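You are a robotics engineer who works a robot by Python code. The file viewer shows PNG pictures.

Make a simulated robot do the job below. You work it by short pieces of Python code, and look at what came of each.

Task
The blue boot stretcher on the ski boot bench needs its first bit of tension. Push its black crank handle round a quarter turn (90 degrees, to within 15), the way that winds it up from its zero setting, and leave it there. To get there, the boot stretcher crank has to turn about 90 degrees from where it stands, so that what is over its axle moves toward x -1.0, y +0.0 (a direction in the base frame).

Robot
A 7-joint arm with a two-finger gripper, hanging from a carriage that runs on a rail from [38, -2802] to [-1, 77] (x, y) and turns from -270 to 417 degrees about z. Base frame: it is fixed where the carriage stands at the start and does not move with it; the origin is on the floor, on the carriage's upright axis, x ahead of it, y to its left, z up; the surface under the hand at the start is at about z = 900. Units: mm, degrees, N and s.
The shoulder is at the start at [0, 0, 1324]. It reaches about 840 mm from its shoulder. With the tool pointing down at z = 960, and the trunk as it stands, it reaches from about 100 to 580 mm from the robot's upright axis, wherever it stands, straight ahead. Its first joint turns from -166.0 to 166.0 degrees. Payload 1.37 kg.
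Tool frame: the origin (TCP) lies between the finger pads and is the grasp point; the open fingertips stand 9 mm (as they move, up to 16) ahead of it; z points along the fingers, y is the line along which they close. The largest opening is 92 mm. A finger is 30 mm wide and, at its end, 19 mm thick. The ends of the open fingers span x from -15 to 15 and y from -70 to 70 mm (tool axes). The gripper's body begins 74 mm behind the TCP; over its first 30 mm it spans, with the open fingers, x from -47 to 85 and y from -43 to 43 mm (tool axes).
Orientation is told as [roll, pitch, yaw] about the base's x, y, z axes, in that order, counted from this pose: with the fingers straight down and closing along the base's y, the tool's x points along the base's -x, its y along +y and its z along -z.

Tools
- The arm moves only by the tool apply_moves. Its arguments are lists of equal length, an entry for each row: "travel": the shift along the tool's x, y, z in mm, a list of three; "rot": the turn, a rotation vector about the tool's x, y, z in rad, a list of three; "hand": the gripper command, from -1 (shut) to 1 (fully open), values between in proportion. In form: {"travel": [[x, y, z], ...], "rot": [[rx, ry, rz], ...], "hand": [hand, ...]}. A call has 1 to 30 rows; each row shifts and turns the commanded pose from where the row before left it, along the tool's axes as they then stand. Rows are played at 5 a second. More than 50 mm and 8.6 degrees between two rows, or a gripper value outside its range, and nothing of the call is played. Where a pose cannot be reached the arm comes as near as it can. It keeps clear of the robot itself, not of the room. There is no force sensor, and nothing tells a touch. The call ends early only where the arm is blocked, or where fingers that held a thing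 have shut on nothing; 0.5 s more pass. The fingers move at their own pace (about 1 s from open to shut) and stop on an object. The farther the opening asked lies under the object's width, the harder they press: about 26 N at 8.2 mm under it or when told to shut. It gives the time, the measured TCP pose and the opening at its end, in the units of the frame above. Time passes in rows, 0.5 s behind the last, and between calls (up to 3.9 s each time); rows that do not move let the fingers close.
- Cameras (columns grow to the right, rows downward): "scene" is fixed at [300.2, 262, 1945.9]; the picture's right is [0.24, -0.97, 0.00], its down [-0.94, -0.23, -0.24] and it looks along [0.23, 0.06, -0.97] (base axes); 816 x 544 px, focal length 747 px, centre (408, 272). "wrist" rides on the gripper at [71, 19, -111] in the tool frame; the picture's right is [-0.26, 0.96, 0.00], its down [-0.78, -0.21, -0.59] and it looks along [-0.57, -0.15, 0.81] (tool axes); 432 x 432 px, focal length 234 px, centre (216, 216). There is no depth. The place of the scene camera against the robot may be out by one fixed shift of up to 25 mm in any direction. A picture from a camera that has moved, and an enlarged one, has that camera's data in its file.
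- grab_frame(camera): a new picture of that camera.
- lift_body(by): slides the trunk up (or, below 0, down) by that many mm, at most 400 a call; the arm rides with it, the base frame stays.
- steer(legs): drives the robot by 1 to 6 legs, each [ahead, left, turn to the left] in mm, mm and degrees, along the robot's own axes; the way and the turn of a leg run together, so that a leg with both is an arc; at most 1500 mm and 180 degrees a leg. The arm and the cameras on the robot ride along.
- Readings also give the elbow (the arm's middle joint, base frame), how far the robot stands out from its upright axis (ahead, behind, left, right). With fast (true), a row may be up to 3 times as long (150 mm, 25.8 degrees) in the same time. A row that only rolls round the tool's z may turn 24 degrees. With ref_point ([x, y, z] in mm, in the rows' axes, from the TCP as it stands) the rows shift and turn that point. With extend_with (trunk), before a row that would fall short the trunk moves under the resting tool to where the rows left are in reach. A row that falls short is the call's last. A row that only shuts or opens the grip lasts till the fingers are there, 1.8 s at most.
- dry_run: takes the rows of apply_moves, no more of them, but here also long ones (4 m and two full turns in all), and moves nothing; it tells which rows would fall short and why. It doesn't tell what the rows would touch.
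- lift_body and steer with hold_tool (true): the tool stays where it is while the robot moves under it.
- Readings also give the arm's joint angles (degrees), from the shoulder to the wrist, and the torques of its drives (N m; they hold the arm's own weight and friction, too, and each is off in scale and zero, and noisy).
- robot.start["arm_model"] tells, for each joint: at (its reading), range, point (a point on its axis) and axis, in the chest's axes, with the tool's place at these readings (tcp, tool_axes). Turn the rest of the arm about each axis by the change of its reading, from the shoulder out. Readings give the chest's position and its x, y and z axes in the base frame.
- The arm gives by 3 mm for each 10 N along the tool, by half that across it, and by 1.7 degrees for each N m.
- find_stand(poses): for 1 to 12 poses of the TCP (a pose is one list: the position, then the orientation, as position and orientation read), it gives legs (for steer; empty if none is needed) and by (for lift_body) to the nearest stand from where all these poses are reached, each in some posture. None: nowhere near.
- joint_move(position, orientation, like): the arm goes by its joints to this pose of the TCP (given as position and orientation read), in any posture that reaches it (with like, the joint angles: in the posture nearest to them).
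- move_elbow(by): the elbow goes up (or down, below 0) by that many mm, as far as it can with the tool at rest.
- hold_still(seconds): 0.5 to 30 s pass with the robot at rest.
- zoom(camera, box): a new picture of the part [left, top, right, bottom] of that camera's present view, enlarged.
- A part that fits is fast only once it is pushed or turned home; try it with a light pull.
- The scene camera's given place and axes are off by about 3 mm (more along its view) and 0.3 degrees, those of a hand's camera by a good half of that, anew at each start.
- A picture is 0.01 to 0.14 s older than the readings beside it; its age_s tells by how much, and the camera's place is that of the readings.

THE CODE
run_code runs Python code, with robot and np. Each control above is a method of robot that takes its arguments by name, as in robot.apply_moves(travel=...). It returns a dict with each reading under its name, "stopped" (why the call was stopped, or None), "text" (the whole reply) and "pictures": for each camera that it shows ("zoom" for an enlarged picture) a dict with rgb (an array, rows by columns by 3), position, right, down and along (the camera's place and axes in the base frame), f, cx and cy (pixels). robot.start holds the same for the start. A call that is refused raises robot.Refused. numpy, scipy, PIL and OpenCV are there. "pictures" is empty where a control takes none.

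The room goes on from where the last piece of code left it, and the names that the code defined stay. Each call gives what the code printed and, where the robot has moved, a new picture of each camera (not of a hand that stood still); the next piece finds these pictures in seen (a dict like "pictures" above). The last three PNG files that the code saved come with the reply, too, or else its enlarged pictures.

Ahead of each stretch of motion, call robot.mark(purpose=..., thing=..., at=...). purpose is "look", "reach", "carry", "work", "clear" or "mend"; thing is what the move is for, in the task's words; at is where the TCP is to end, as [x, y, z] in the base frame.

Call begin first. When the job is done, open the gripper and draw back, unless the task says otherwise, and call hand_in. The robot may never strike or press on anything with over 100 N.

Request:
begin()

```text
The code runs in /workdir/runs/start0.
t: 0.0
position: [244.8, 172.3, 1000.4]
orientation: [-0.1, 0.0, 0.0]
gripper_width: 91.7
joint angles: [-46.9, -48.9, 91.7, 72.4, 0.0, -115.2, 46.9]
joint torques: [-0.53, 4.14, 11.56, 6.44, -0.7, -0.05, 0.05]
elbow: [12.5, 12.6, 1130.7]
trunk travel left (down, up): [-363.0, 297.0]
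robot x, y, heading: [-2.0, -2.7, 0.0]
stands out: [336.0, 163.0, 265.0, 169.0]
chest position: [0.0, 0.3, 1324.6]
chest axes: [[1.0, 0.0, 0.0], [0.0, 1.0, 0.0], [0.0, 0.0, 1.0]]
at 0 s; pictures: scene, wrist
```

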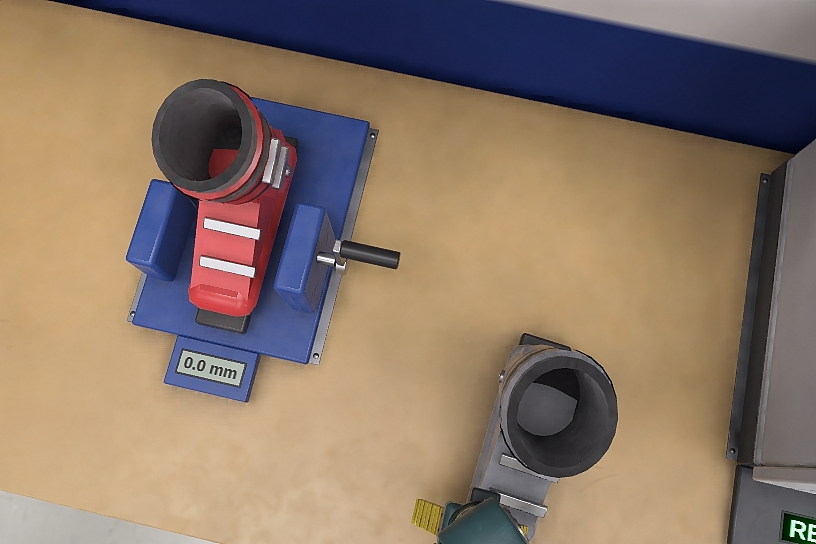

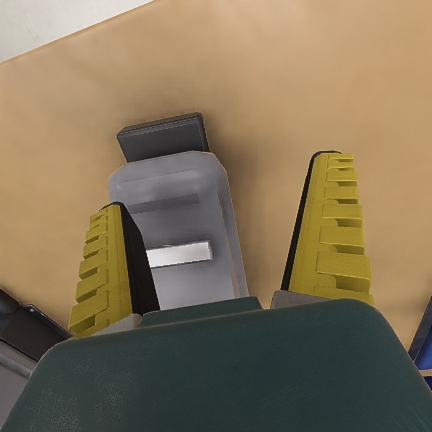

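```python
print(robot.start.keys())
print(robot.start['arm_model'])
for k,p in robot.start['pictures'].items():
    print(k,{a:b for a,b in p.items() if a!='rgb'})
z=robot.zoom(camera='scene',box=[280,200,416,336])
print(z['text'])
print({a:b for a,b in z['pictures']['zoom'].items() if a!='rgb'})
z1=z['pictures']['zoom']
z=robot.zoom(camera='scene',box=[100,60,440,420])
```

```text
dict_keys(['stopped', 'text', 't', 'position', 'orientation', 'gripper_width', 'joint angles', 'joint torques', 'elbow', 'trunk travel left (down, up)', 'robot x, y, heading', 'stands out', 'chest position', 'chest axes', 'pictures', 'arm_model'])
{'at': [-46.87, -48.94, 91.71, 72.4, 0.0, -115.16, 46.88], 'range': [[-164.0, 164.0], [-66.0, 124.0], [-26.0, 95.0], [2.0, 147.0], [-164.0, 164.0], [-115.0, 115.0], [-172.0, 172.0]], 'point': [[0.0, 0.0, 98.3], [0.0, 0.0, 0.0], [-80.4, -85.8, -102.4], [9.6, 10.3, -193.0], [77.5, 82.7, -185.1], [244.1, 172.2, -100.9], [244.1, 172.2, -170.9]], 'axis': [[0.0, 0.0, -1.0], [0.7299, -0.6836, 0.0], [0.7299, -0.6836, 0.0], [0.7299, -0.6836, 0.0], [0.6187, 0.6606, 0.4252], [0.7298, -0.6836, 0.0], [0.0, 0.0, -1.0]], 'slides': [False, False, False, False, False, False, False], 'tcp': [244.1, 172.2, -323.9], 'tool_axes': [[-1.0, 0.0001, 0.0], [0.0001, 1.0, 0.0], [0.0, 0.0, -1.0]]}
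scene {'position': array([ 300.2,  262. , 1945.9]), 'right': array([ 0.2371, -0.9715,  0.    ]), 'down': array([-0.943 , -0.2302, -0.2403]), 'along': array([ 0.2334,  0.057 , -0.9707]), 'f': 747.3, 'cx': 408.0, 'cy': 272.0, 'age_s': 0.035}
wrist {'position': array([ 171.7,  192.7, 1111. ]), 'right': array([0.2625, 0.9649, 0.0014]), 'down': array([ 0.7799, -0.2131,  0.5885]), 'along': array([ 0.5681, -0.1534, -0.8085]), 'f': 233.7, 'cx': 216.0, 'cy': 216.0, 'age_s': 0.05}
4.00 times; it has an f, cx and cy of its own
{'position': array([ 300.2,  262. , 1945.9]), 'right': array([ 0.2371, -0.9715,  0.    ]), 'down': array([-0.943 , -0.2302, -0.2403]), 'along': array([ 0.2334,  0.057 , -0.9707]), 'f': 2989.3, 'cx': 648.0, 'cy': 288.0, 'age_s': 0.035}
at 0 s; pictures: 002_zoom.png, 003_zoom.png
```

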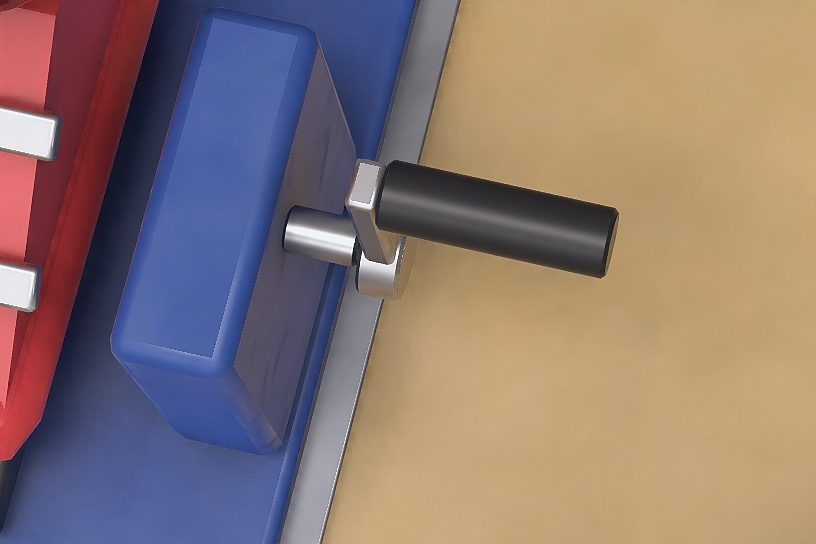

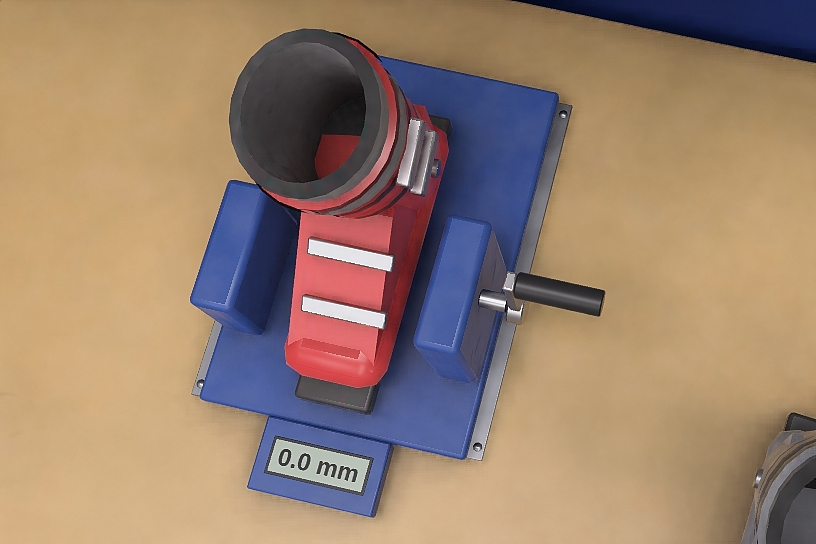

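```python
from PIL import Image
S=robot.start['pictures']['scene']; W=robot.start['pictures']['wrist']
def ray(p,u,v):
    d=p['along']+p['right']*(u-p['cx'])/p['f']+p['down']*(v-p['cy'])/p['f']
    return np.array(p['position'],float),d/np.linalg.norm(d)
def atz(p,u,v,z):
    o,d=ray(p,u,v); return o+d*(z-o[2])/d[2]
def proj(p,X):
    d=np.array(X,float)-p['position']
    return np.array([p['cx']+p['f']*(d@p['right'])/(d@p['along']),p['cy']+p['f']*(d@p['down'])/(d@p['along'])])
np.set_printoptions(precision=1,suppress=True)
for zz in (750,780,800,820,850,900):
    print(zz,atz(S,0,490,zz),atz(S,200,543,zz),atz(W,0,62,zz),atz(W,150,1,zz))
a=robot.zoom(camera='scene',box=[400,440,560,544])
b=robot.zoom(camera='wrist',box=[0,0,432,432])
c=robot.zoom(camera='scene',box=[300,220,410,290])
z2=c['pictures']['zoom']
print({a:b for a,b in z2.items() if a!='rgb'}, z2['rgb'].shape)
```

```text
750 [103.6 859.8 750. ] [102.9 537.8 750. ] [114.9 -80.  750. ] [111.9 131.2 750. ]
780 [108.5 844.8 780. ] [107.8 530.8 780. ] [119.6 -57.4 780. ] [116.9 136.4 780. ]
800 [111.8 834.8 800. ] [111.1 526.2 800. ] [122.8 -42.3 800. ] [120.2 139.8 800. ]
820 [115.1 824.8 820. ] [114.4 521.6 820. ] [125.9 -27.2 820. ] [123.5 143.2 820. ]
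850 [120.  809.8 850. ] [119.4 514.7 850. ] [130.6  -4.5 850. ] [128.5 148.3 850. ]
900 [128.2 784.8 900. ] [127.6 503.2 900. ] [138.5  33.3 900. ] [136.8 156.8 900. ]
{'position': array([ 300.2,  262. , 1945.9]), 'right': array([ 0.2, -1. ,  0. ]), 'down': array([-0.9, -0.2, -0.2]), 'along': array([ 0.2,  0.1, -1. ]), 'f': 5543.7, 'cx': 801.2, 'cy': 398.1, 'age_s': 0.035} (544, 816, 3)
at 0 s; pictures: 004_zoom.png, 005_zoom.png, 006_zoom.png
```

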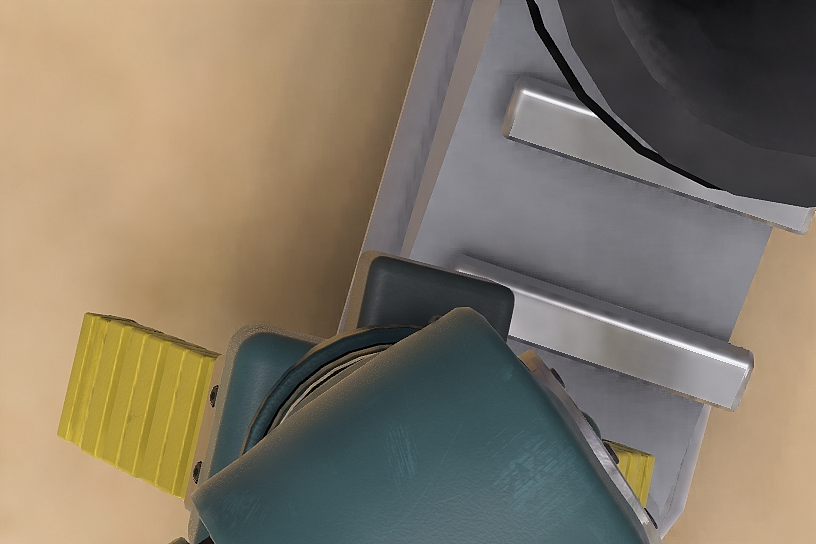

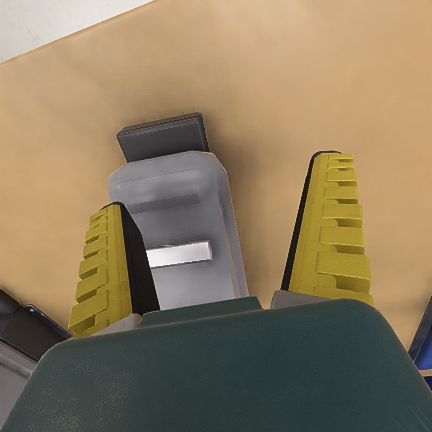

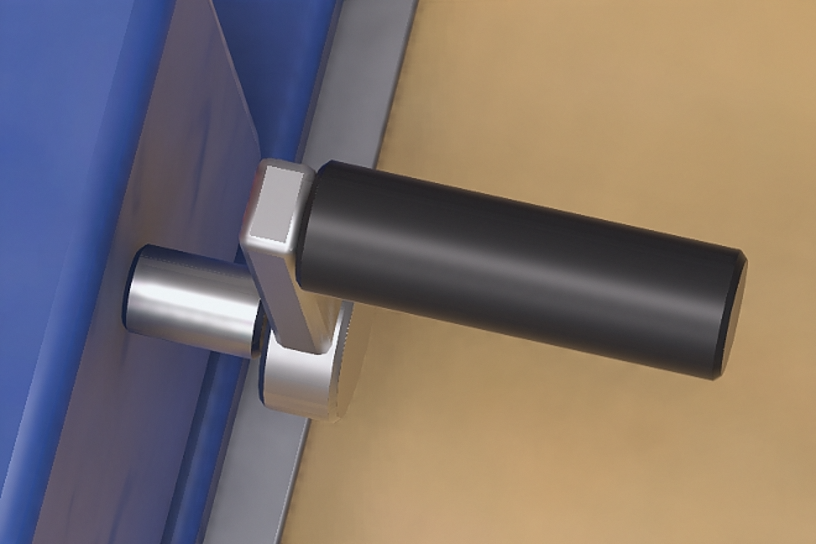

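```python
def vert_height(p,bot,top,z0):
    B=atz(p,*bot,z0)
    o,d=ray(p,*top)
    t=((B-o)[:2]@d[:2])/(d[:2]@d[:2])
    return B,o+t*d
def aty(p,u,v,y):
    o,d=ray(p,u,v); return o+d*(y-o[1])/d[1]
def atx(p,u,v,x):
    o,d=ray(p,u,v); return o+d*(x-o[0])/d[0]
for zt in (780,800,830):
    print('table',zt)
    print(' flange',atz(S,379,130,zt),atz(S,319,364,zt),atz(S,127,321,zt))
    B,T=vert_height(z1,(283,452),(232,370),zt+22); print(' jaw',B,T)
    T2=atz(z1,318,35,T[2]); print(' jaw far',T2)
    print(' arm',vert_height(z2,(318,352),(268,250),T[2]-30))
    for h in (0,30,60):
        print(' handle',atz(z2,312,224,T[2]+h),atz(z2,733,314,T[2]+h))
    for h in (-20,-40,-60):
        print(' axle',atz(z2,135,288,T[2]+h),atz(z2,305,352,T[2]+h))
for zz in (1050,1100,1150):
    print('grey cuff',atz(S,560,412,zz),atz(S,503,412,zz),atz(S,560,477,zz),'red cuff',atz(S,205,136,zz),atz(S,257,140,zz))
```

```text
table 780
 flange [808.6 436.5 780. ] [404.  430.3 780. ] [397.6 743.3 780. ]
 jaw [477.8 451.5 802. ] [478.  451.3 950.6]
 jaw far [600.8 454.4 950.6]
 arm (array([533.7, 414. , 920.6]), array([532.3, 416.1, 996.9]))
 handle [550.4 417.  950.6] [552.1 336.6 950.6]
 handle [542.8 412.3 980.6] [544.5 334.3 980.6]
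 handle [ 535.3  407.6 1010.6] [ 537.   332.1 1010.6]
 axle [535.3 449.4 930.6] [530.8 414.9 930.6]
 axle [539.9 453.1 910.6] [535.3 417.9 910.6]
 axle [544.5 456.8 890.6] [539.9 420.9 890.6]
table 800
 flange [799.9 433.5 800. ] [402.2 427.4 800. ] [395.9 735.  800. ]
 jaw [474.6 448.2 822. ] [474.8 448.  968. ]
 jaw far [595.6 451.1 968. ]
 arm (array([529.7, 411.4, 938. ]), array([ 528.3,  413.5, 1013. ]))
 handle [546.  414.3 968. ] [547.7 335.3 968. ]
 handle [538.5 409.6 998. ] [540.1 333.  998. ]
 handle [ 530.9  404.9 1028. ] [ 532.5  330.8 1028. ]
 axle [531.2 446.2 948. ] [526.9 412.3 948. ]
 axle [535.9 449.9 928. ] [531.4 415.3 928. ]
 axle [540.5 453.6 908. ] [535.9 418.3 908. ]
table 830
 flange [786.8 429.  830. ] [399.6 423.  830. ] [393.4 722.6 830. ]
 jaw [470.  443.2 852. ] [470.2 443.  994.1]
 jaw far [587.7 446.  994.1]
 arm (array([523.8, 407.5, 964.1]), array([ 522.4,  409.6, 1037.2]))
 handle [539.4 410.2 994.1] [541.1 333.3 994.1]
 handle [ 531.9  405.5 1024.1] [ 533.5  331.1 1024.1]
 handle [ 524.4  400.9 1054.1] [ 525.9  328.8 1054.1]
 axle [525.2 441.4 974.1] [520.9 408.3 974.1]
 axle [529.8 445.1 954.1] [525.5 411.3 954.1]
 axle [534.5 448.8 934.1] [530.  414.4 934.1]
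grey cuff [ 392.8   99.9 1050. ] [ 376.8  165.3 1050. ] [ 320.    85.9 1050. ] red cuff [ 629.4  612.6 1050. ] [ 640.   545.7 1050. ]
grey cuff [ 387.6  109.  1100. ] [ 372.6  170.7 1100. ] [ 318.9   95.7 1100. ] red cuff [ 611.   593.1 1100. ] [ 621.   529.9 1100. ]
grey cuff [ 382.4  118.  1150. ] [ 368.3  176.1 1150. ] [ 317.8  105.6 1150. ] red cuff [ 592.6  573.5 1150. ] [ 602.1  514.  1150. ]
at 0 s; pictures: none, as the robot has not moved
```

```python
from scipy.spatial.transform import Rotation as Rot, Slerp
za=a['pictures']['zoom']
print('finger',atz(za,85,313,991),atz(za,57,435,991))
R0=np.diag([-1.,1,-1])
def Rof(o): return Rot.from_euler('xyz',o,degrees=True).as_matrix()@R0
def oof(R): return Rot.from_matrix(R@R0.T).as_euler('xyz',degrees=True)
def Rtilt(phi,yaw=0.9): return (Rot.from_euler('z',yaw,degrees=True)*Rot.from_euler('y',-phi,degrees=True)*Rot.from_euler('z',90,degrees=True)).as_matrix()@R0
def rows(P,R,poses):
    tr=[];ro=[]
    for p,r in poses:
        tr.append((R.T@(np.array(p)-P)).tolist()); ro.append(Rot.from_matrix(R.T@r).as_rotvec().tolist()); P=np.array(p);R=r
    return tr,ro
P0=np.array(robot.start['position']);Rs=Rof(robot.start['orientation'])
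C=np.array([532,365,945.]);r=66
for p0,p1 in ((20,80),(30,80),(30,90)):
    poses=[(np.array([280,320,1090.]),Rof([0,-10,45]))]
    H=C+[0,0,r]
    poses+=[(H-100*Rtilt(p0)[:,2],Rtilt(p0))]
    for th in range(0,91,15):
        poses.append((C+r*np.array([-np.sin(np.radians(th)),0,np.cos(np.radians(th))]),Rtilt(p0+(p1-p0)*th/90)))
    poses.append((poses[-1][0]-80*poses[-1][1][:,2],poses[-1][1]))
    tr,ro=rows(P0,Rs,poses)
    d=robot.dry_run(travel=tr,rot=ro,hand=[1]*len(tr)); print(p0,p1,d['text'])
print(Rtilt(25))
```

```text
finger [254.5 239.9 991. ] [225.9 239.9 991. ]
20 80 every row is in reach
30 80 every row is in reach
30 90 every row is in reach
[[ 0.  -0.9  0.4]
 [-1.  -0.   0. ]
 [-0.  -0.4 -0.9]]
at 0 s; pictures: scene, wrist
```

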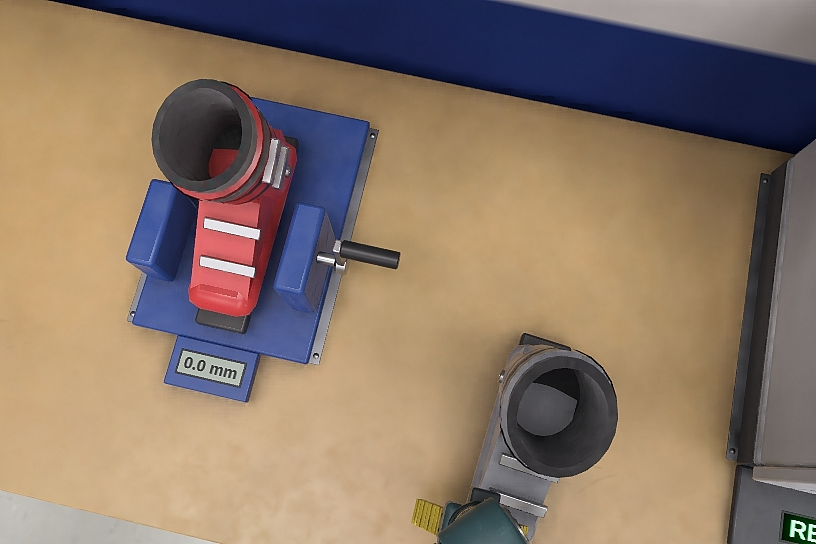

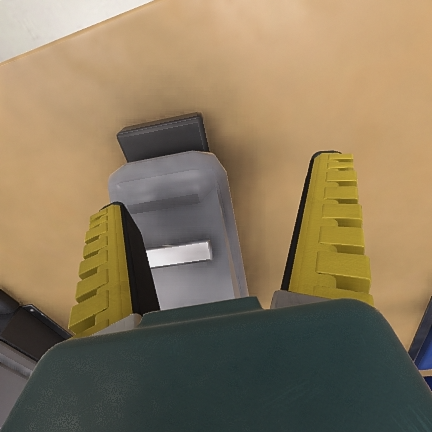

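```python
def tri(obs):
    A=np.zeros((3,3));b=np.zeros(3)
    for p,u,v in obs:
        o,d=ray(p,u,v);M=np.eye(3)-np.outer(d,d);A+=M;b+=M@o
    X=np.linalg.solve(A,b)
    return X,[np.round(np.linalg.norm(np.cross(X-ray(p,u,v)[0],ray(p,u,v)[1])),1) for p,u,v in obs]
print('buckle',tri([(za,458,268),(W,212,258)]))
z3=z['pictures']['zoom']
for zz in (800,820,840,860,880,900,920):
    print(zz,np.linalg.norm(atz(W,116,134,zz)-atz(W,201,114,zz)),np.linalg.norm(atz(z3,295,394,zz+22)-atz(z3,371,411,zz+22)))
```

```text
buckle (array([286.3, 157.3, 996.5]), [np.float64(1.5), np.float64(1.5)])
800 114.9519586644706 79.50067772342814
820 107.55954974714132 78.0859490514213
840 100.16714082981201 76.67122037941434
860 92.77473191248272 75.25649170740738
880 85.38232299515342 73.84176303540042
900 77.98991407782411 72.42703436339369
920 70.59750516049482 71.01230569138662
at 0 s; pictures: none, as the robot has not moved
```

```python
zt=900
print(' flange',atz(S,379,130,zt),atz(S,319,364,zt),atz(S,127,321,zt))
B,T=vert_height(z1,(283,452),(232,370),zt+20); print(' jaw',B,T)
print(' jaw far',atz(z1,318,35,T[2]))
A0=aty(z2,135,288,T[1]+1);print('axle',A0)
print(' hub',atz(z2,305,352,A0[2]))
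print(' arm',vert_height(z2,(318,352),(268,250),A0[2]+12))
for h in (1080,1095,1110):
    print(' handle',atz(z2,312,224,h),atz(z2,733,314,h), np.linalg.norm(atz(z2,742,249,h)-atz(z2,716,380,h)))
for zz in (1150,1200,1250):
    print('grey cuff',atz(S,560,412,zz),atz(S,503,400,zz),atz(S,548,477,zz),'red cuff',atz(S,205,136,zz),atz(S,257,140,zz))
print('buckle 2',atz(za,505,137,1010),atz(za,735,410,996))
print('toe',atz(W,110,178,965),atz(W,215,153,965),atz(W,198,205,975))
```

```text
flange [756.3 418.5 900. ] [393.3 412.9 900. ] [387.6 693.7 900. ]
 jaw [459.4 432.  920. ] [ 459.6  431.8 1053.3]
 jaw far [ 569.8  434.6 1053.3]
axle [ 514.4  432.8 1020.8]
 hub [ 510.3  401.3 1020.8]
 arm (array([ 508.1,  397.3, 1032.8]), array([ 506.9,  399.2, 1100.8]))
 handle [ 517.8  396.8 1080. ] [ 519.4  326.9 1080. ] 22.264687993928845
 handle [ 514.1  394.5 1095. ] [ 515.6  325.7 1095. ] 21.878996436117312
 handle [ 510.3  392.1 1110. ] [ 511.8  324.6 1110. ] 21.493304878306002
grey cuff [ 382.4  118.  1150. ] [ 380.4  178.7 1150. ] [ 314.9  117.5 1150. ] red cuff [ 592.6  573.5 1150. ] [ 602.1  514.  1150. ]
grey cuff [ 377.3  127.1 1200. ] [ 375.4  183.9 1200. ] [ 314.   126.6 1200. ] red cuff [ 574.3  553.9 1200. ] [ 583.1  498.2 1200. ]
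grey cuff [ 372.1  136.1 1250. ] [ 370.4  189.1 1250. ] [ 313.   135.7 1250. ] red cuff [ 555.9  534.4 1250. ] [ 564.1  482.4 1250. ]
buckle 2 [ 318.1  152.7 1010. ] [269.9  85.  996. ]
toe [223.7 102.9 965. ] [225.6 177.6 965. ] [254.8 157.3 975. ]
at 0 s; pictures: none, as the robot has not moved
```

```python
PHI0=22
H=np.array([513,358,1092.]); Rg=Rtilt(PHI0)
Ppre=H-85*Rg[:,2]
cp=[P0,np.array([240,270,1100.]),np.array([320,358,1200.]),Ppre]
def bez(cp,s): return (1-s)**3*cp[0]+3*s*(1-s)**2*cp[1]+3*s*s*(1-s)*cp[2]+s**3*cp[3]
def ss(t): t=np.clip(t,0,1); return t*t*(3-2*t)
def trap(t,a=0.25):
    t=np.clip(t,0,1);v=1/(1-a)
    return v*t*t/(2*a) if t<a else (1-v*(1-t)**2/(2*a) if t>1-a else v*(t-a/2))
sl=Slerp([0,1],Rot.from_matrix([Rs,Rg]))
N=19
poses=[];hands=[]
HC=36/46-1
for i in range(1,N+1):
    t=i/N
    poses.append((bez(cp,trap(t)),sl(trap((i-3)/(N-3))).as_matrix())); hands.append(float(1+(HC-1)*np.clip((i-7)/10,0,1)))
pts=np.array([[x,y,zz] for x in (-15,15) for y in (-70,70) for zz in (16,-40,-74)]+[[x,y,zz] for x in (-50,0,50,100) for y in (-50,0,50) for zz in (-74,-130,-220)])
for p,r_ in poses:
    X=p+pts@r_.T
    dr=np.hypot(X[:,0]-377,X[:,1]-127)-63; dz=np.maximum(X[:,2]-1230,0)
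    print(p,round(np.min(np.hypot(np.maximum(dr,0),dz))),round(X[:,2].min()))
tr,ro=rows(P0,Rs,poses)
print(np.linalg.norm(tr,axis=1).max(),np.degrees(np.linalg.norm(ro,axis=1).max()))
C=np.array([512,358,1021.]);r=71
ext=[]
for th in range(0,91,15):
    ext.append((C+r*np.array([-np.sin(np.radians(th)),0,np.cos(np.radians(th))]),Rtilt(PHI0+(78-PHI0)*th/90)))
ext.append((ext[-1][0]-90*ext[-1][1][:,2],ext[-1][1]))
t2,r2=rows(P0,Rs,poses+ext)
print(robot.dry_run(travel=t2,rot=r2,hand=[1]*len(t2))['text'])
```

```text
[ 244.7  174.5 1002.6] 19 986
[ 244.6  180.9 1009.2] 20 993
[ 245.   191.6 1020.2] 20 1004
[ 246.6  206.4 1035.5] 22 1019
[ 250.8  224.8 1054.7] 28 1037
[ 257.5  243.7 1074.4] 37 1056
[ 266.8  261.7 1093.1] 41 1072
[ 278.5  278.6 1110.6] 45 1088
[ 292.7  294.4 1126.6] 53 1101
[ 309.4  308.7 1140.8] 58 1113
[ 328.5  321.6 1153. ] 71 1123
[ 350.   332.7 1162.8] 58 1130
[ 374.   342.  1170.1] 52 1136
[ 400.4  349.3 1174.6] 58 1138
[ 427.4  354.1 1176. ] 71 1138
[ 450.1  356.4 1175. ] 74 1135
[ 467.1  357.3 1173.1] 71 1133
[ 477.6  357.5 1171.4] 70 1131
[ 481.2  357.5 1170.8] 70 1130
28.096153443138025 7.744676214197312
would fall short: row 3, 4, 5, 6, 7, 8, 9, 10, 11, 12, 13, 14, 15 (row 3: joint 3, 6 at its end (1 is at the shoulder); short by 14.0 mm and 0.0 degrees; another posture of the arm reaches the last pose; with extend_with the robot looks for a place from which the rows are in reach)
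at 0 s; pictures: scene, wrist
```

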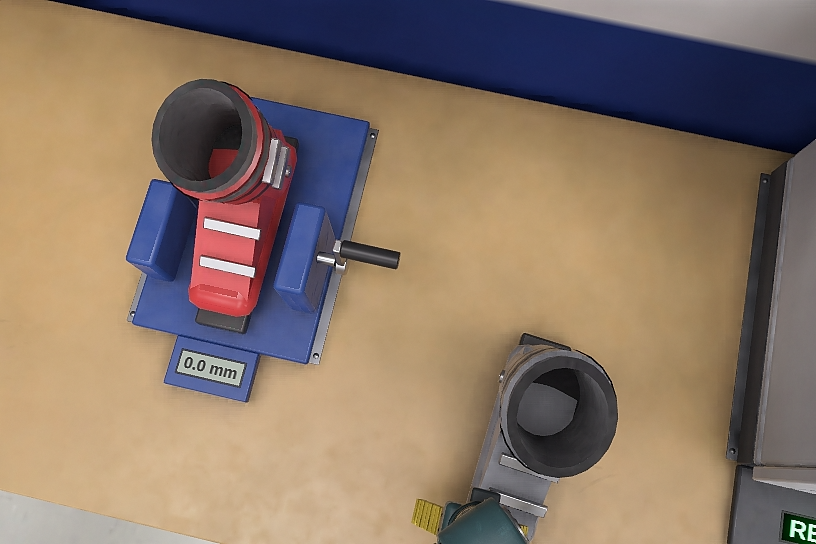

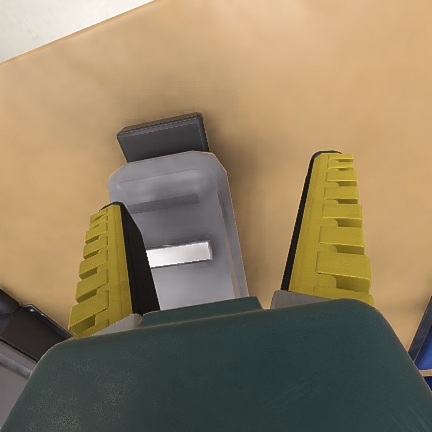

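```python
def approach(Pa,Ra,N=18):
    cp=[Pa,np.array([Pa[0],290,Pa[2]+0.4*(Ppre[2]-Pa[2])]),np.array([340,358,Ppre[2]+5]),Ppre]
    sl=Slerp([0,1],Rot.from_matrix([Ra,Rg]))
    poses=[];hands=[]
    for i in range(1,N+1):
        poses.append((bez(cp,trap(i/N)),sl(trap((i-3)/(N-3))).as_matrix())); hands.append(float(1+(HC-1)*np.clip((i-5)/10,0,1)))
    return poses,hands
for L in (100,130,160):
    Pa=P0+[0,0,L]
    poses,hands=approach(Pa,Rs)
    cl=[]
    for p,r_ in poses:
        X=p+pts@r_.T
        dr=np.hypot(X[:,0]-377,X[:,1]-127)-63; dz=np.maximum(X[:,2]-1230,0)
        cl.append(round(np.min(np.hypot(np.maximum(dr,0),dz))))
    t2,r2=rows(Pa,Rs,poses+ext)
    print(L,cl,robot.dry_run(travel=t2,rot=r2,hand=[1]*len(t2))['text'])
```

```text
100 [19, 19, 20, 24, 32, 43, 45, 53, 58, 69, 62, 53, 55, 69, 74, 72, 70, 70] every row is in reach
130 [19, 19, 20, 24, 32, 43, 45, 53, 58, 69, 63, 54, 56, 69, 74, 72, 70, 70] every row is in reach
160 [20, 20, 21, 25, 33, 43, 45, 53, 58, 69, 64, 55, 56, 70, 74, 72, 70, 70] every row is in reach
at 0 s; pictures: scene, wrist
```

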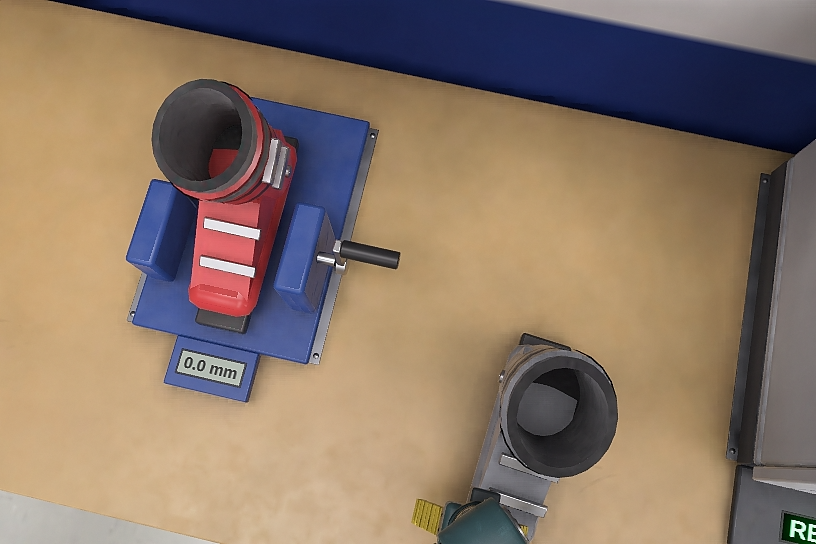

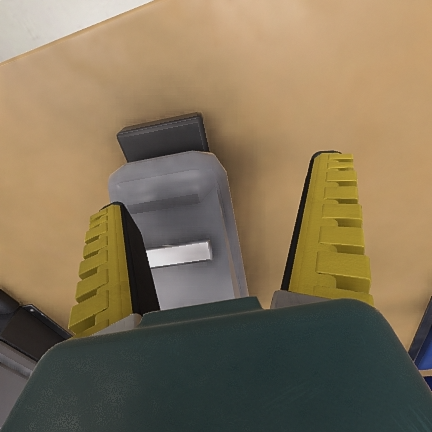

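```python
robot.mark(purpose='reach',thing='black crank handle',at=Ppre.tolist())
m=robot.lift_body(by=130); print(m['text'])
```

```text
t: 2.2
position: [243.4, 172.3, 1128.7]
orientation: [-0.1, 0.0, 0.0]
gripper_width: 91.7
joint angles: [-46.8, -49.3, 92.4, 72.0, 0.0, -115.1, 46.8]
joint torques: [-0.13, 3.42, 11.69, 6.56, -0.79, -0.1, 0.03]
elbow: [7.9, 7.2, 1261.3]
trunk travel left (down, up): [-493.0, 167.0]
robot x, y, heading: [-2.0, -2.7, 0.0]
stands out: [336.0, 163.0, 265.0, 170.0]
chest position: [-0.1, 1.8, 1452.0]
chest axes: [[1.0, 0.0, 0.0], [0.0, 1.0, 0.0], [0.0, 0.0, 1.0]]
at 2 s; pictures: scene, wrist
```

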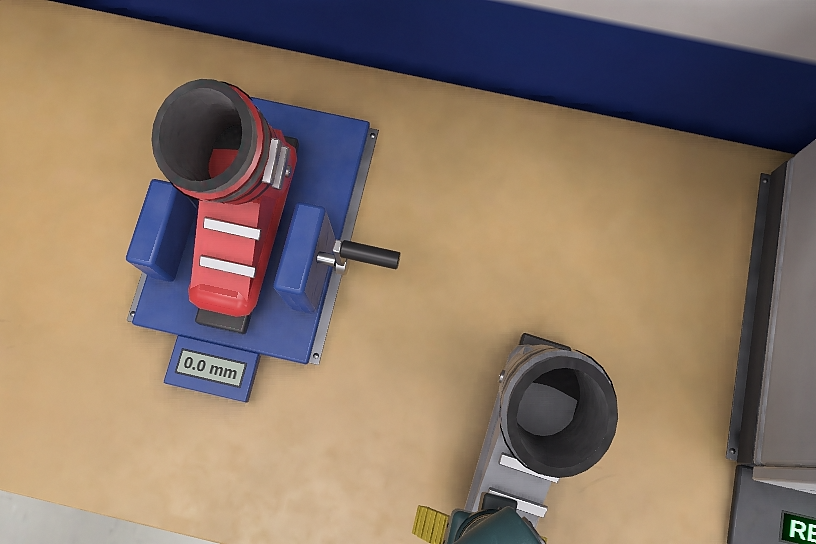

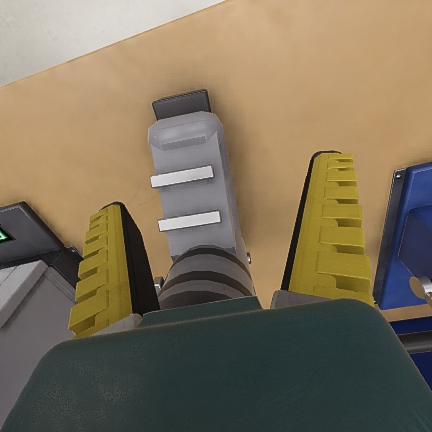

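```python
W1=seen['wrist']
print('screw',tri([(W1,398,175),(S,316,356)]))
print('hub',tri([(W1,418,288),(z2,345,355)]))
print('sole',tri([(W1,152,105),(W,116,134)]))
print(proj(W1,C+[0,40,0]))
Pa=np.array(m['position']);Ra=Rof(m['orientation'])
poses,hands=approach(Pa,Ra)
t2,r2=rows(Pa,Ra,poses+ext)
print(robot.dry_run(travel=t2,rot=r2,hand=[1]*len(t2))['text'])
tr,ro=rows(Pa,Ra,poses)
print(np.linalg.norm(tr,axis=1).max(),np.degrees(np.linalg.norm(ro,axis=1).max()))
w1z=robot.zoom(camera='wrist',box=[300,160,432,320])['pictures']['zoom']
```

```text
screw (array([401.1, 419.1, 912.4]), [np.float64(1.2), np.float64(1.2)])
hub (array([ 508. ,  392. , 1036.6]), [np.float64(0.3), np.float64(0.3)])
sole (array([209.6,  93.4, 905.1]), [np.float64(1.0), np.float64(1.0)])
[414.6 279.9]
every row is in reach
27.386812018282725 8.26098796181047
at 2 s; pictures: scene, wrist, 020_zoom.png
```

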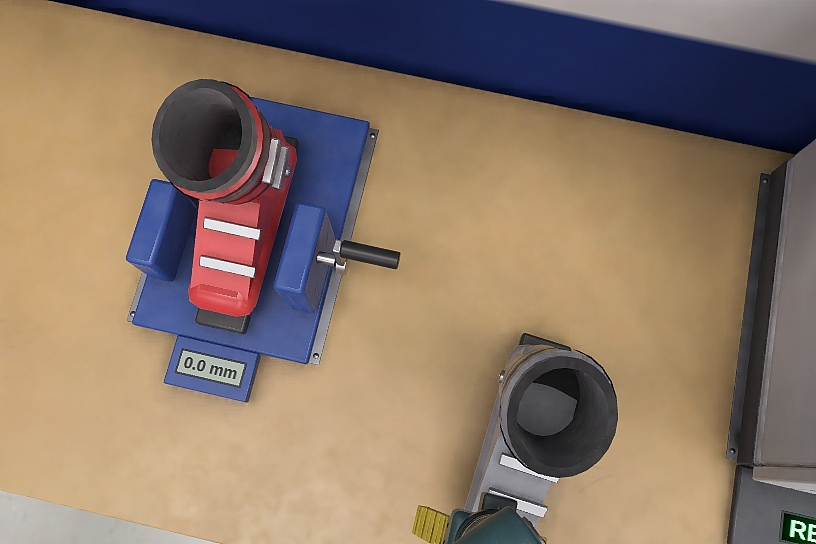

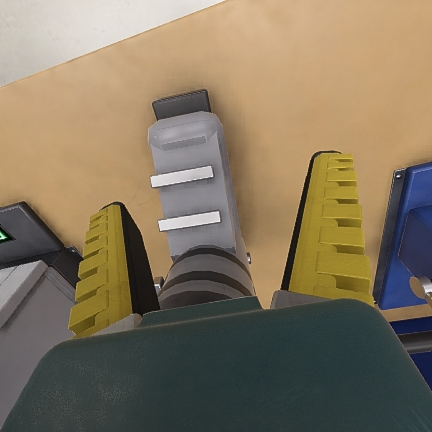

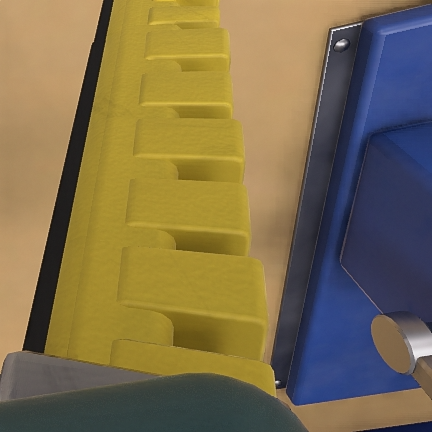

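```python
robot.mark(purpose='reach',thing='black crank handle',at=Ppre.tolist())
m=robot.apply_moves(travel=tr,rot=ro,hand=hands); print(m['text'])
W2=m['pictures']['wrist']
w2z=robot.zoom(camera='wrist',box=[110,20,330,240])['pictures']['zoom']
```

```text
t: 6.2
position: [481.1, 357.1, 1171.8]
orientation: [-21.9, -0.3, 90.8]
gripper_width: 36.8
joint angles: [-48.0, 31.8, 52.0, 17.0, -15.7, -85.5, -43.6]
joint torques: [-0.9, 17.66, 13.5, 6.91, -1.23, 0.34, 0.09]
elbow: [161.8, 178.9, 1339.4]
joints allow a turn about the tool's z of: [210.0, -130.0]
trunk travel left (down, up): [-493.0, 167.0]
robot x, y, heading: [-2.0, -2.7, 0.0]
stands out: [520.0, 94.0, 440.0, 94.0]
chest position: [-0.3, -0.7, 1456.7]
chest axes: [[1.0, 0.0, -0.0001], [0.0, 1.0, 0.0], [0.0001, 0.0, 1.0]]
Traceback (most recent call last):
  File "code11", line 4, in <module>
    W2=m['pictures']['wrist']
       ~~~~~~~~~~~~~^^^^^^^^^
KeyError: 'wrist'
at 6 s; pictures: scene, wrist
```

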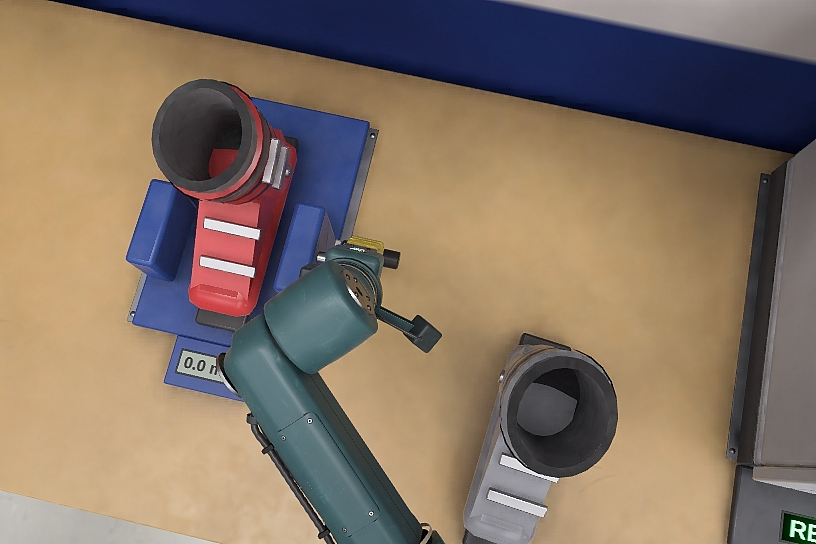

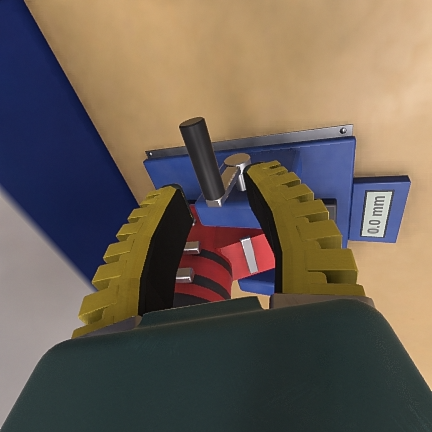

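```python
W2=seen['wrist']
w2z=robot.zoom(camera='wrist',box=[162,108,270,216])['pictures']['zoom']
w2b=robot.zoom(camera='wrist',box=[310,110,430,250])['pictures']['zoom']
Image.fromarray(w2z['rgb']).resize((864,864),Image.BICUBIC).save('w2z.png')
Image.fromarray(w2b['rgb']).resize((864,864),Image.BICUBIC).save('w2b.png')
print(W2['position'])
```

```text
[ 422.3  286.8 1266.9]
at 6 s; pictures: w2z.png, w2b.png
```

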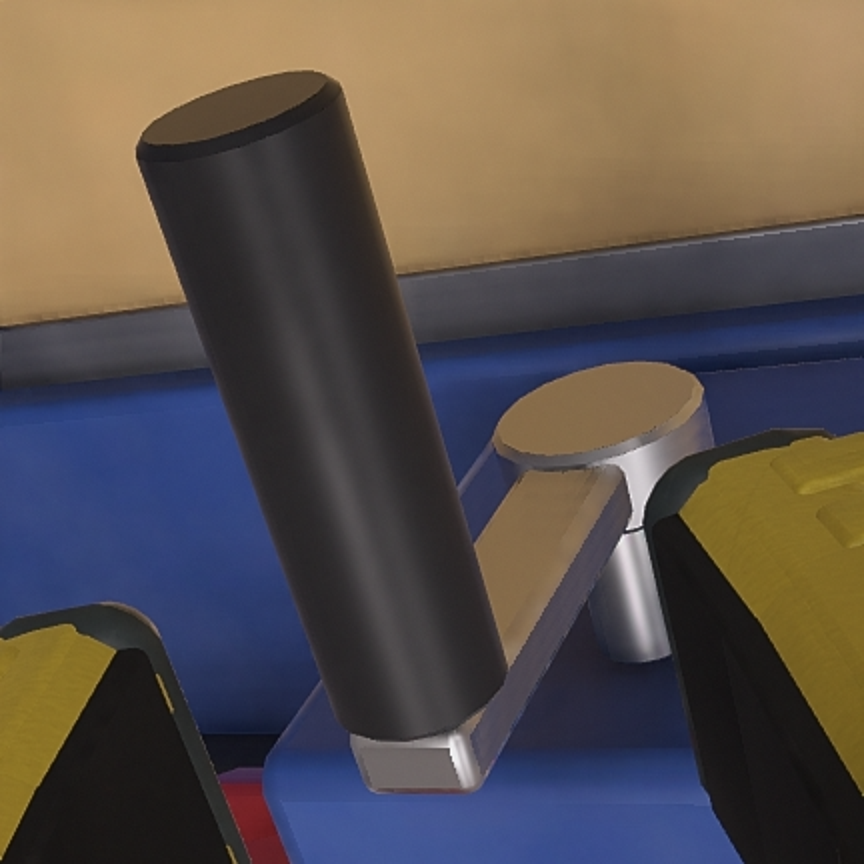

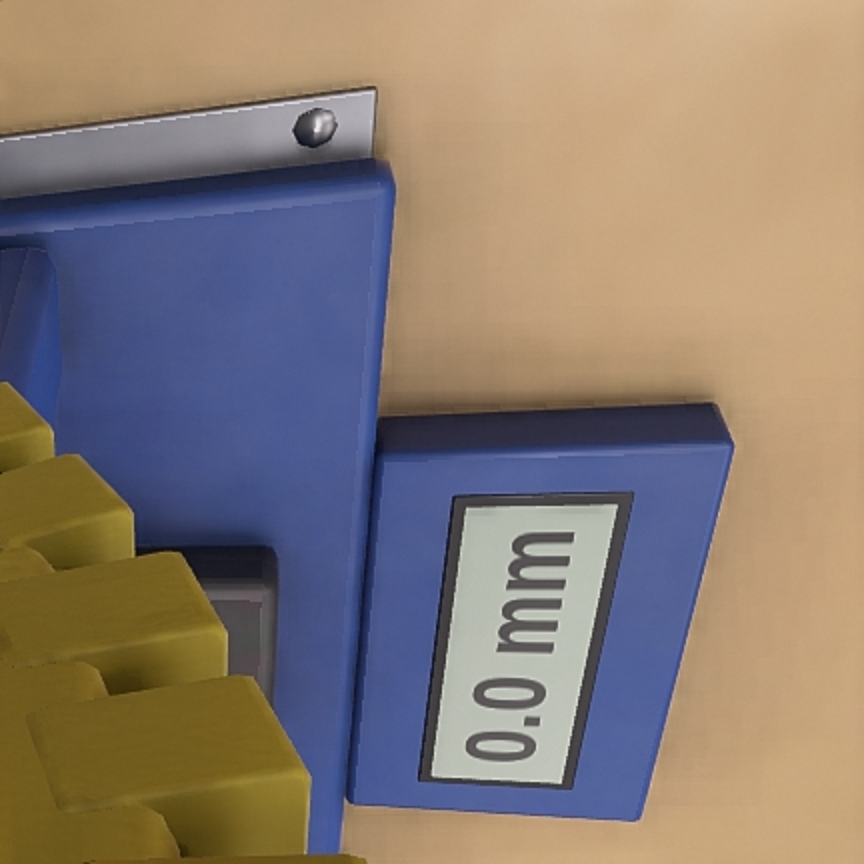

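```python
from scipy.optimize import least_squares
F={'hub':[(w2z,299,205,0),(w1z,391,345,0),(z2,348,358,1)],
'screw':[(w2b,157.5,64,0),(w1z,341,45,0),(z3,477,447,1)],
'screwfar':[(W2,151,154,0),(z3,563,114,1)],
'hend':[(w2z,118,54,0),(z2,736,315,1)],
'armtop':[(w2z,206,383.5,0),(z2,277,204,1)],
'corner':[(w2b,188.5,43.5,0),(w1z,329,27,0),(z3,482,460,1)]}
ks=list(F)
def res(x):
    out=list(x[:3]/15)
    for i,k in enumerate(ks):
        X=x[3+3*i:6+3*i]
        for p,u,v,s in F[k]:
            o,d=ray(p,u,v); o=o+s*x[:3]
            out+=list(np.cross(X-o,d))
    return np.array(out)
x0=np.concatenate([[0,0,0]]+[tri([f[:3] for f in F[k]])[0] for k in ks])
so=least_squares(res,x0)
print(so.x[:3],np.abs(so.fun).max())
G={k:so.x[3+3*i:6+3*i] for i,k in enumerate(ks)}
for k in ks: print(k,G[k],tri([f[:3] for f in F[k]]))
print(tri([f[:3] for f in F['hub'][:2]]),tri([f[:3] for f in F['screw'][:2]]))
print('dia',np.linalg.norm(aty(w2z,68,77,G['hend'][1]+1.5)-aty(w2z,171,43,G['hend'][1]+1.5)))
```

```text
[ 4.1  3.9 23.1] 1.5649269672994137
hub [ 520.2  399.  1028.7] (array([ 512.3,  393. , 1035.7]), [np.float64(6.1), np.float64(1.9), np.float64(4.6)])
screw [409.3 427.2 904.1] (array([405.6, 422.1, 910.3]), [np.float64(4.6), np.float64(0.7), np.float64(4.4)])
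screwfar [759.4 433.4 899.8] (array([733. , 421.6, 928.7]), [np.float64(0.4), np.float64(0.4)])
hend [ 524.9  331.2 1096.2] (array([ 507.6,  323.5, 1125.2]), [np.float64(0.6), np.float64(0.6)])
armtop [ 523.   406.9 1105.6] (array([ 510.6,  395.4, 1122.3]), [np.float64(1.8), np.float64(1.8)])
corner [397.9 420.5 900.7] (array([394.5, 415.7, 906.5]), [np.float64(4.4), np.float64(1.3), np.float64(4.4)])
(array([ 522.1,  399.3, 1027.6]), [np.float64(0.4), np.float64(0.4)]) (array([409.2, 427. , 904.3]), [np.float64(0.3), np.float64(0.3)])
dia 21.89546080746593
at 6 s; pictures: none, as the robot has not moved
```

```python
C=np.array([522.5,362,1028.]);r=69.5
H=np.array([524,362,1097.])
Pg=H+4*Rg[:,2]
Pc,Rc=poses[-1]
N=8
ps=[(Pc+(Pg-Pc)*ss(i/N),Rg) for i in range(1,N+1)]
tr,ro=rows(Pc,Rc,ps)
robot.mark(purpose='reach',thing='black crank handle',at=Pg.tolist())
m=robot.apply_moves(travel=tr,rot=ro,hand=[HC]*N); print(m['text']); print(Pg)
Pc,Rc=ps[-1]
```

```text
t: 8.3
position: [527.1, 362.6, 1095.9]
orientation: [-21.9, -0.3, 90.7]
gripper_width: 36.8
joint angles: [-45.0, 50.4, 25.3, 9.3, -15.9, -69.5, -42.1]
joint torques: [-0.41, 20.34, 13.53, 7.64, -1.11, 0.28, 0.04]
elbow: [196.3, 200.9, 1345.0]
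joints allow a turn about the tool's z of: [210.0, -130.0]
trunk travel left (down, up): [-493.0, 167.0]
robot x, y, heading: [-2.0, -2.7, 0.0]
stands out: [565.0, 94.0, 450.0, 94.0]
chest position: [-0.1, 0.5, 1448.4]
chest axes: [[1.0, 0.0, 0.0], [0.0, 1.0, 0.0], [0.0, 0.0, 1.0]]
[ 525.5  362.  1093.3]
at 8 s; pictures: scene, wrist
```

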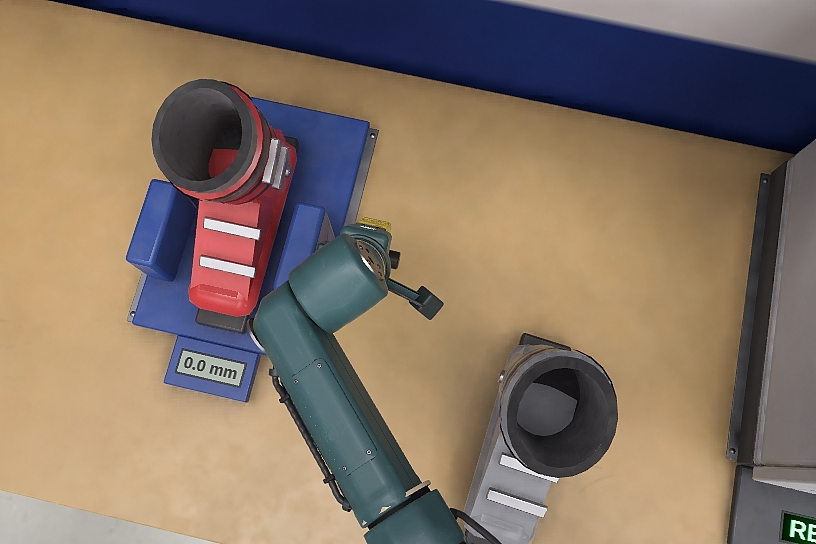

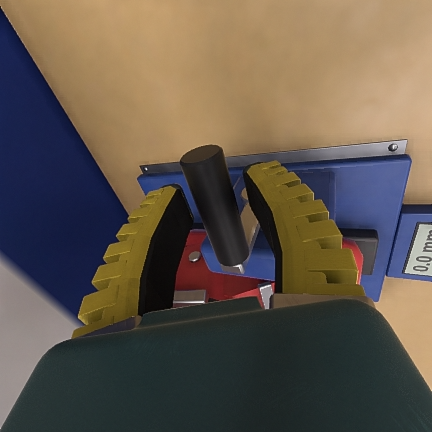

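```python
W3=seen['wrist']
w3z=robot.zoom(camera='wrist',box=[144,136,288,280])['pictures']['zoom']
Image.fromarray(w3z['rgb']).resize((864,864),Image.BICUBIC).save('w3z.png')
print(proj(w3z,G['hend'])*2,proj(w3z,G['armtop'])*2,proj(w3z,G['hub'])*2)
PHI1=80; TH0=-1.2; TH1=89.5
def arcpose(t):
    th=np.radians(TH0+(TH1-TH0)*t); R=Rtilt(PHI0+(PHI1-PHI0)*t)
    h=C+r*np.array([-np.sin(th),-0.016*np.sin(th),np.cos(th)])
    return h+4*R[:,2]+7.4*min(1,t/0.08)*R[:,1],R
N=22
arc=[arcpose(trap(i/N,0.2)) for i in range(1,N+1)]
t2,r2=rows(Pc,Rc,arc+[(arc[-1][0]-100*arc[-1][1][:,2],arc[-1][1])])
print(robot.dry_run(travel=t2,rot=r2,hand=[HC]*len(t2))['text'])
print(np.linalg.norm(t2,axis=1),arc[-1][0])
```

```text
[319.   89.9] [510.6 791.5] [691.6 328.4]
every row is in reach
[  1.3   3.8   6.3   6.7   5.8   5.9   5.9   5.9   6.    6.    6.    6.
   6.    6.    6.    6.    6.1   6.    4.8   3.5   2.1   0.7 100. ] [ 455.7  360.9 1020.6]
at 8 s; pictures: scene, wrist, w3z.png
```

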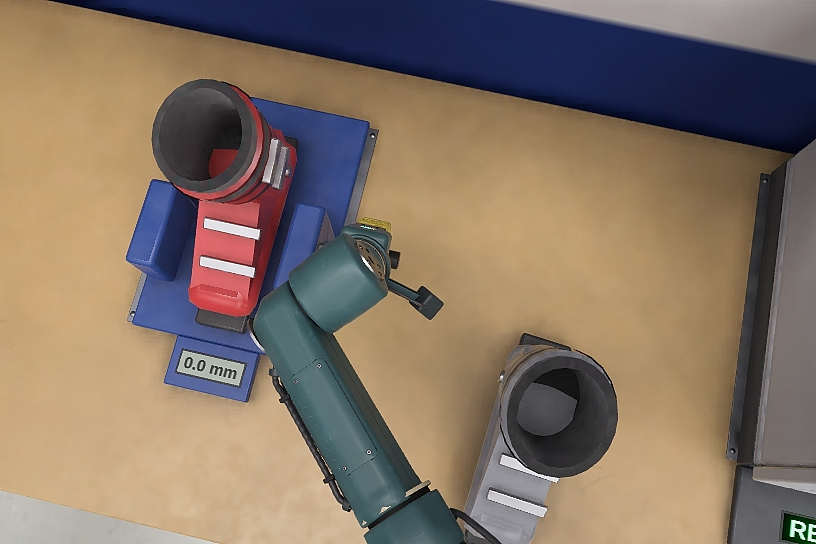

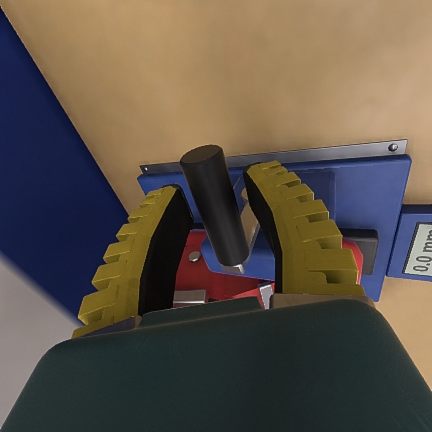

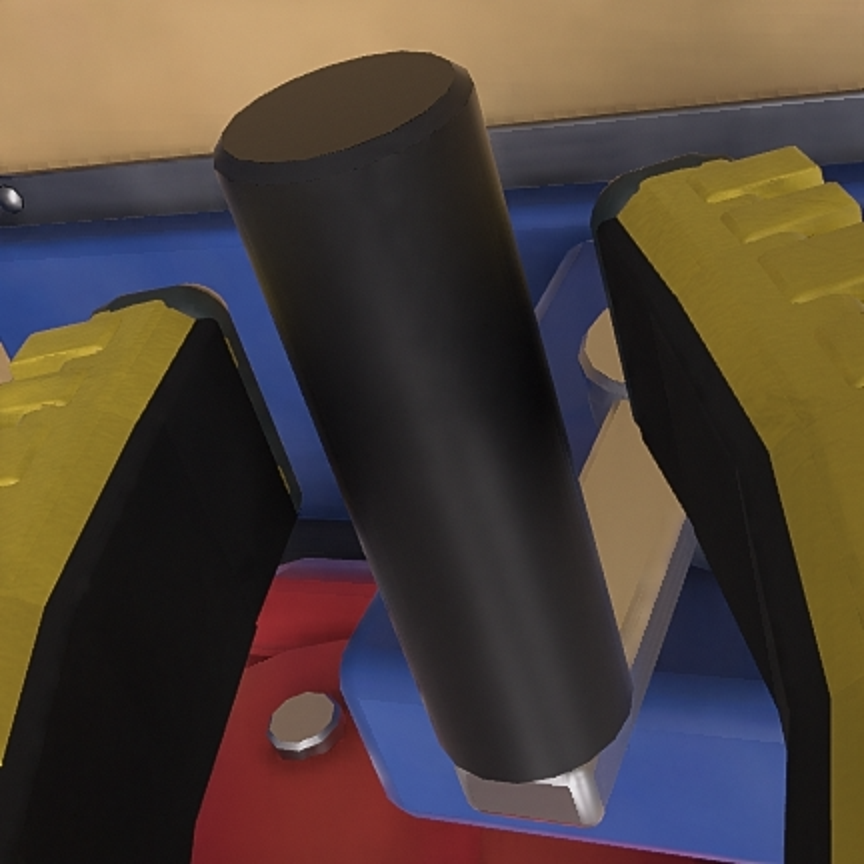

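```python
print(tri([(w2z,118,54),(w3z,170,53.5)]))
tr,ro=rows(Pc,Rc,arc)
robot.mark(purpose='work',thing='black crank handle',at=arc[-1][0].tolist())
m=robot.apply_moves(travel=tr,rot=ro,hand=[HC]*len(tr)); print(m['text'],m['stopped'])
Pc,Rc=arc[-1]
```

```text
(array([ 519.1,  329.4, 1104.5]), [np.float64(0.5), np.float64(0.5)])
t: 12.8
position: [455.7, 360.5, 1022.7]
orientation: [-80.1, -0.5, 90.8]
gripper_width: 36.8
joint angles: [-55.1, 20.0, 12.4, 26.8, -100.3, -54.5, 31.3]
joint torques: [0.19, 13.17, 10.8, 6.44, -0.64, -0.64, 0.03]
elbow: [93.3, 137.5, 1188.3]
joints allow a turn about the tool's z of: [140.0, -210.0]
trunk travel left (down, up): [-489.0, 171.0]
robot x, y, heading: [-2.0, -2.7, 0.0]
stands out: [479.0, 94.0, 407.0, 94.0]
chest position: [0.5, 0.0, 1448.0]
chest axes: [[1.0, 0.0, 0.0001], [0.0, 1.0, 0.0001], [-0.0001, -0.0001, 1.0]] None
at 13 s; pictures: scene, wrist
```

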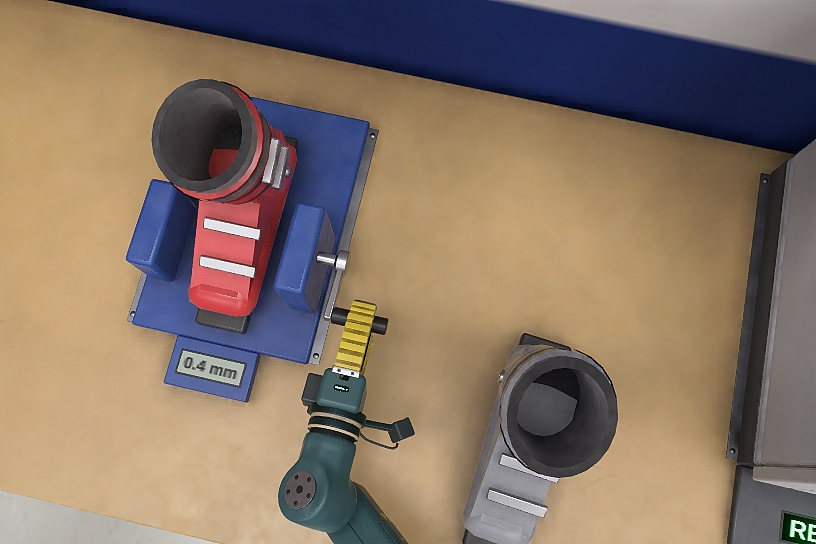

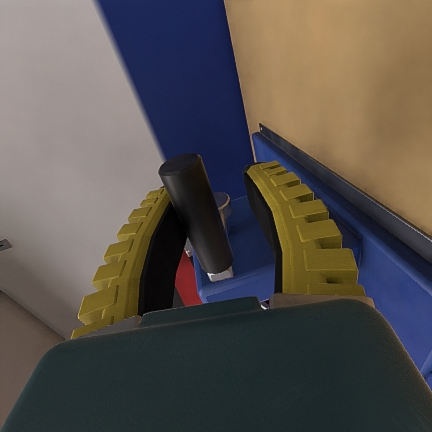

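```python
W4=seen['wrist']
w4z=robot.zoom(camera='wrist',box=[130,144,274,288])['pictures']['zoom']
Image.fromarray(w4z['rgb']).resize((864,864),Image.BICUBIC).save('w4z.png')
s4=robot.zoom(camera='scene',box=[290,235,420,345])['pictures']['zoom']
Image.fromarray(s4['rgb']).save('s4.png')
print(W4['position'],proj(w4z,G['hub'])*2)
```

```text
[ 344.4  290.5 1022.9] [476.5 351.3]
at 13 s; pictures: w4z.png, s4.png
```

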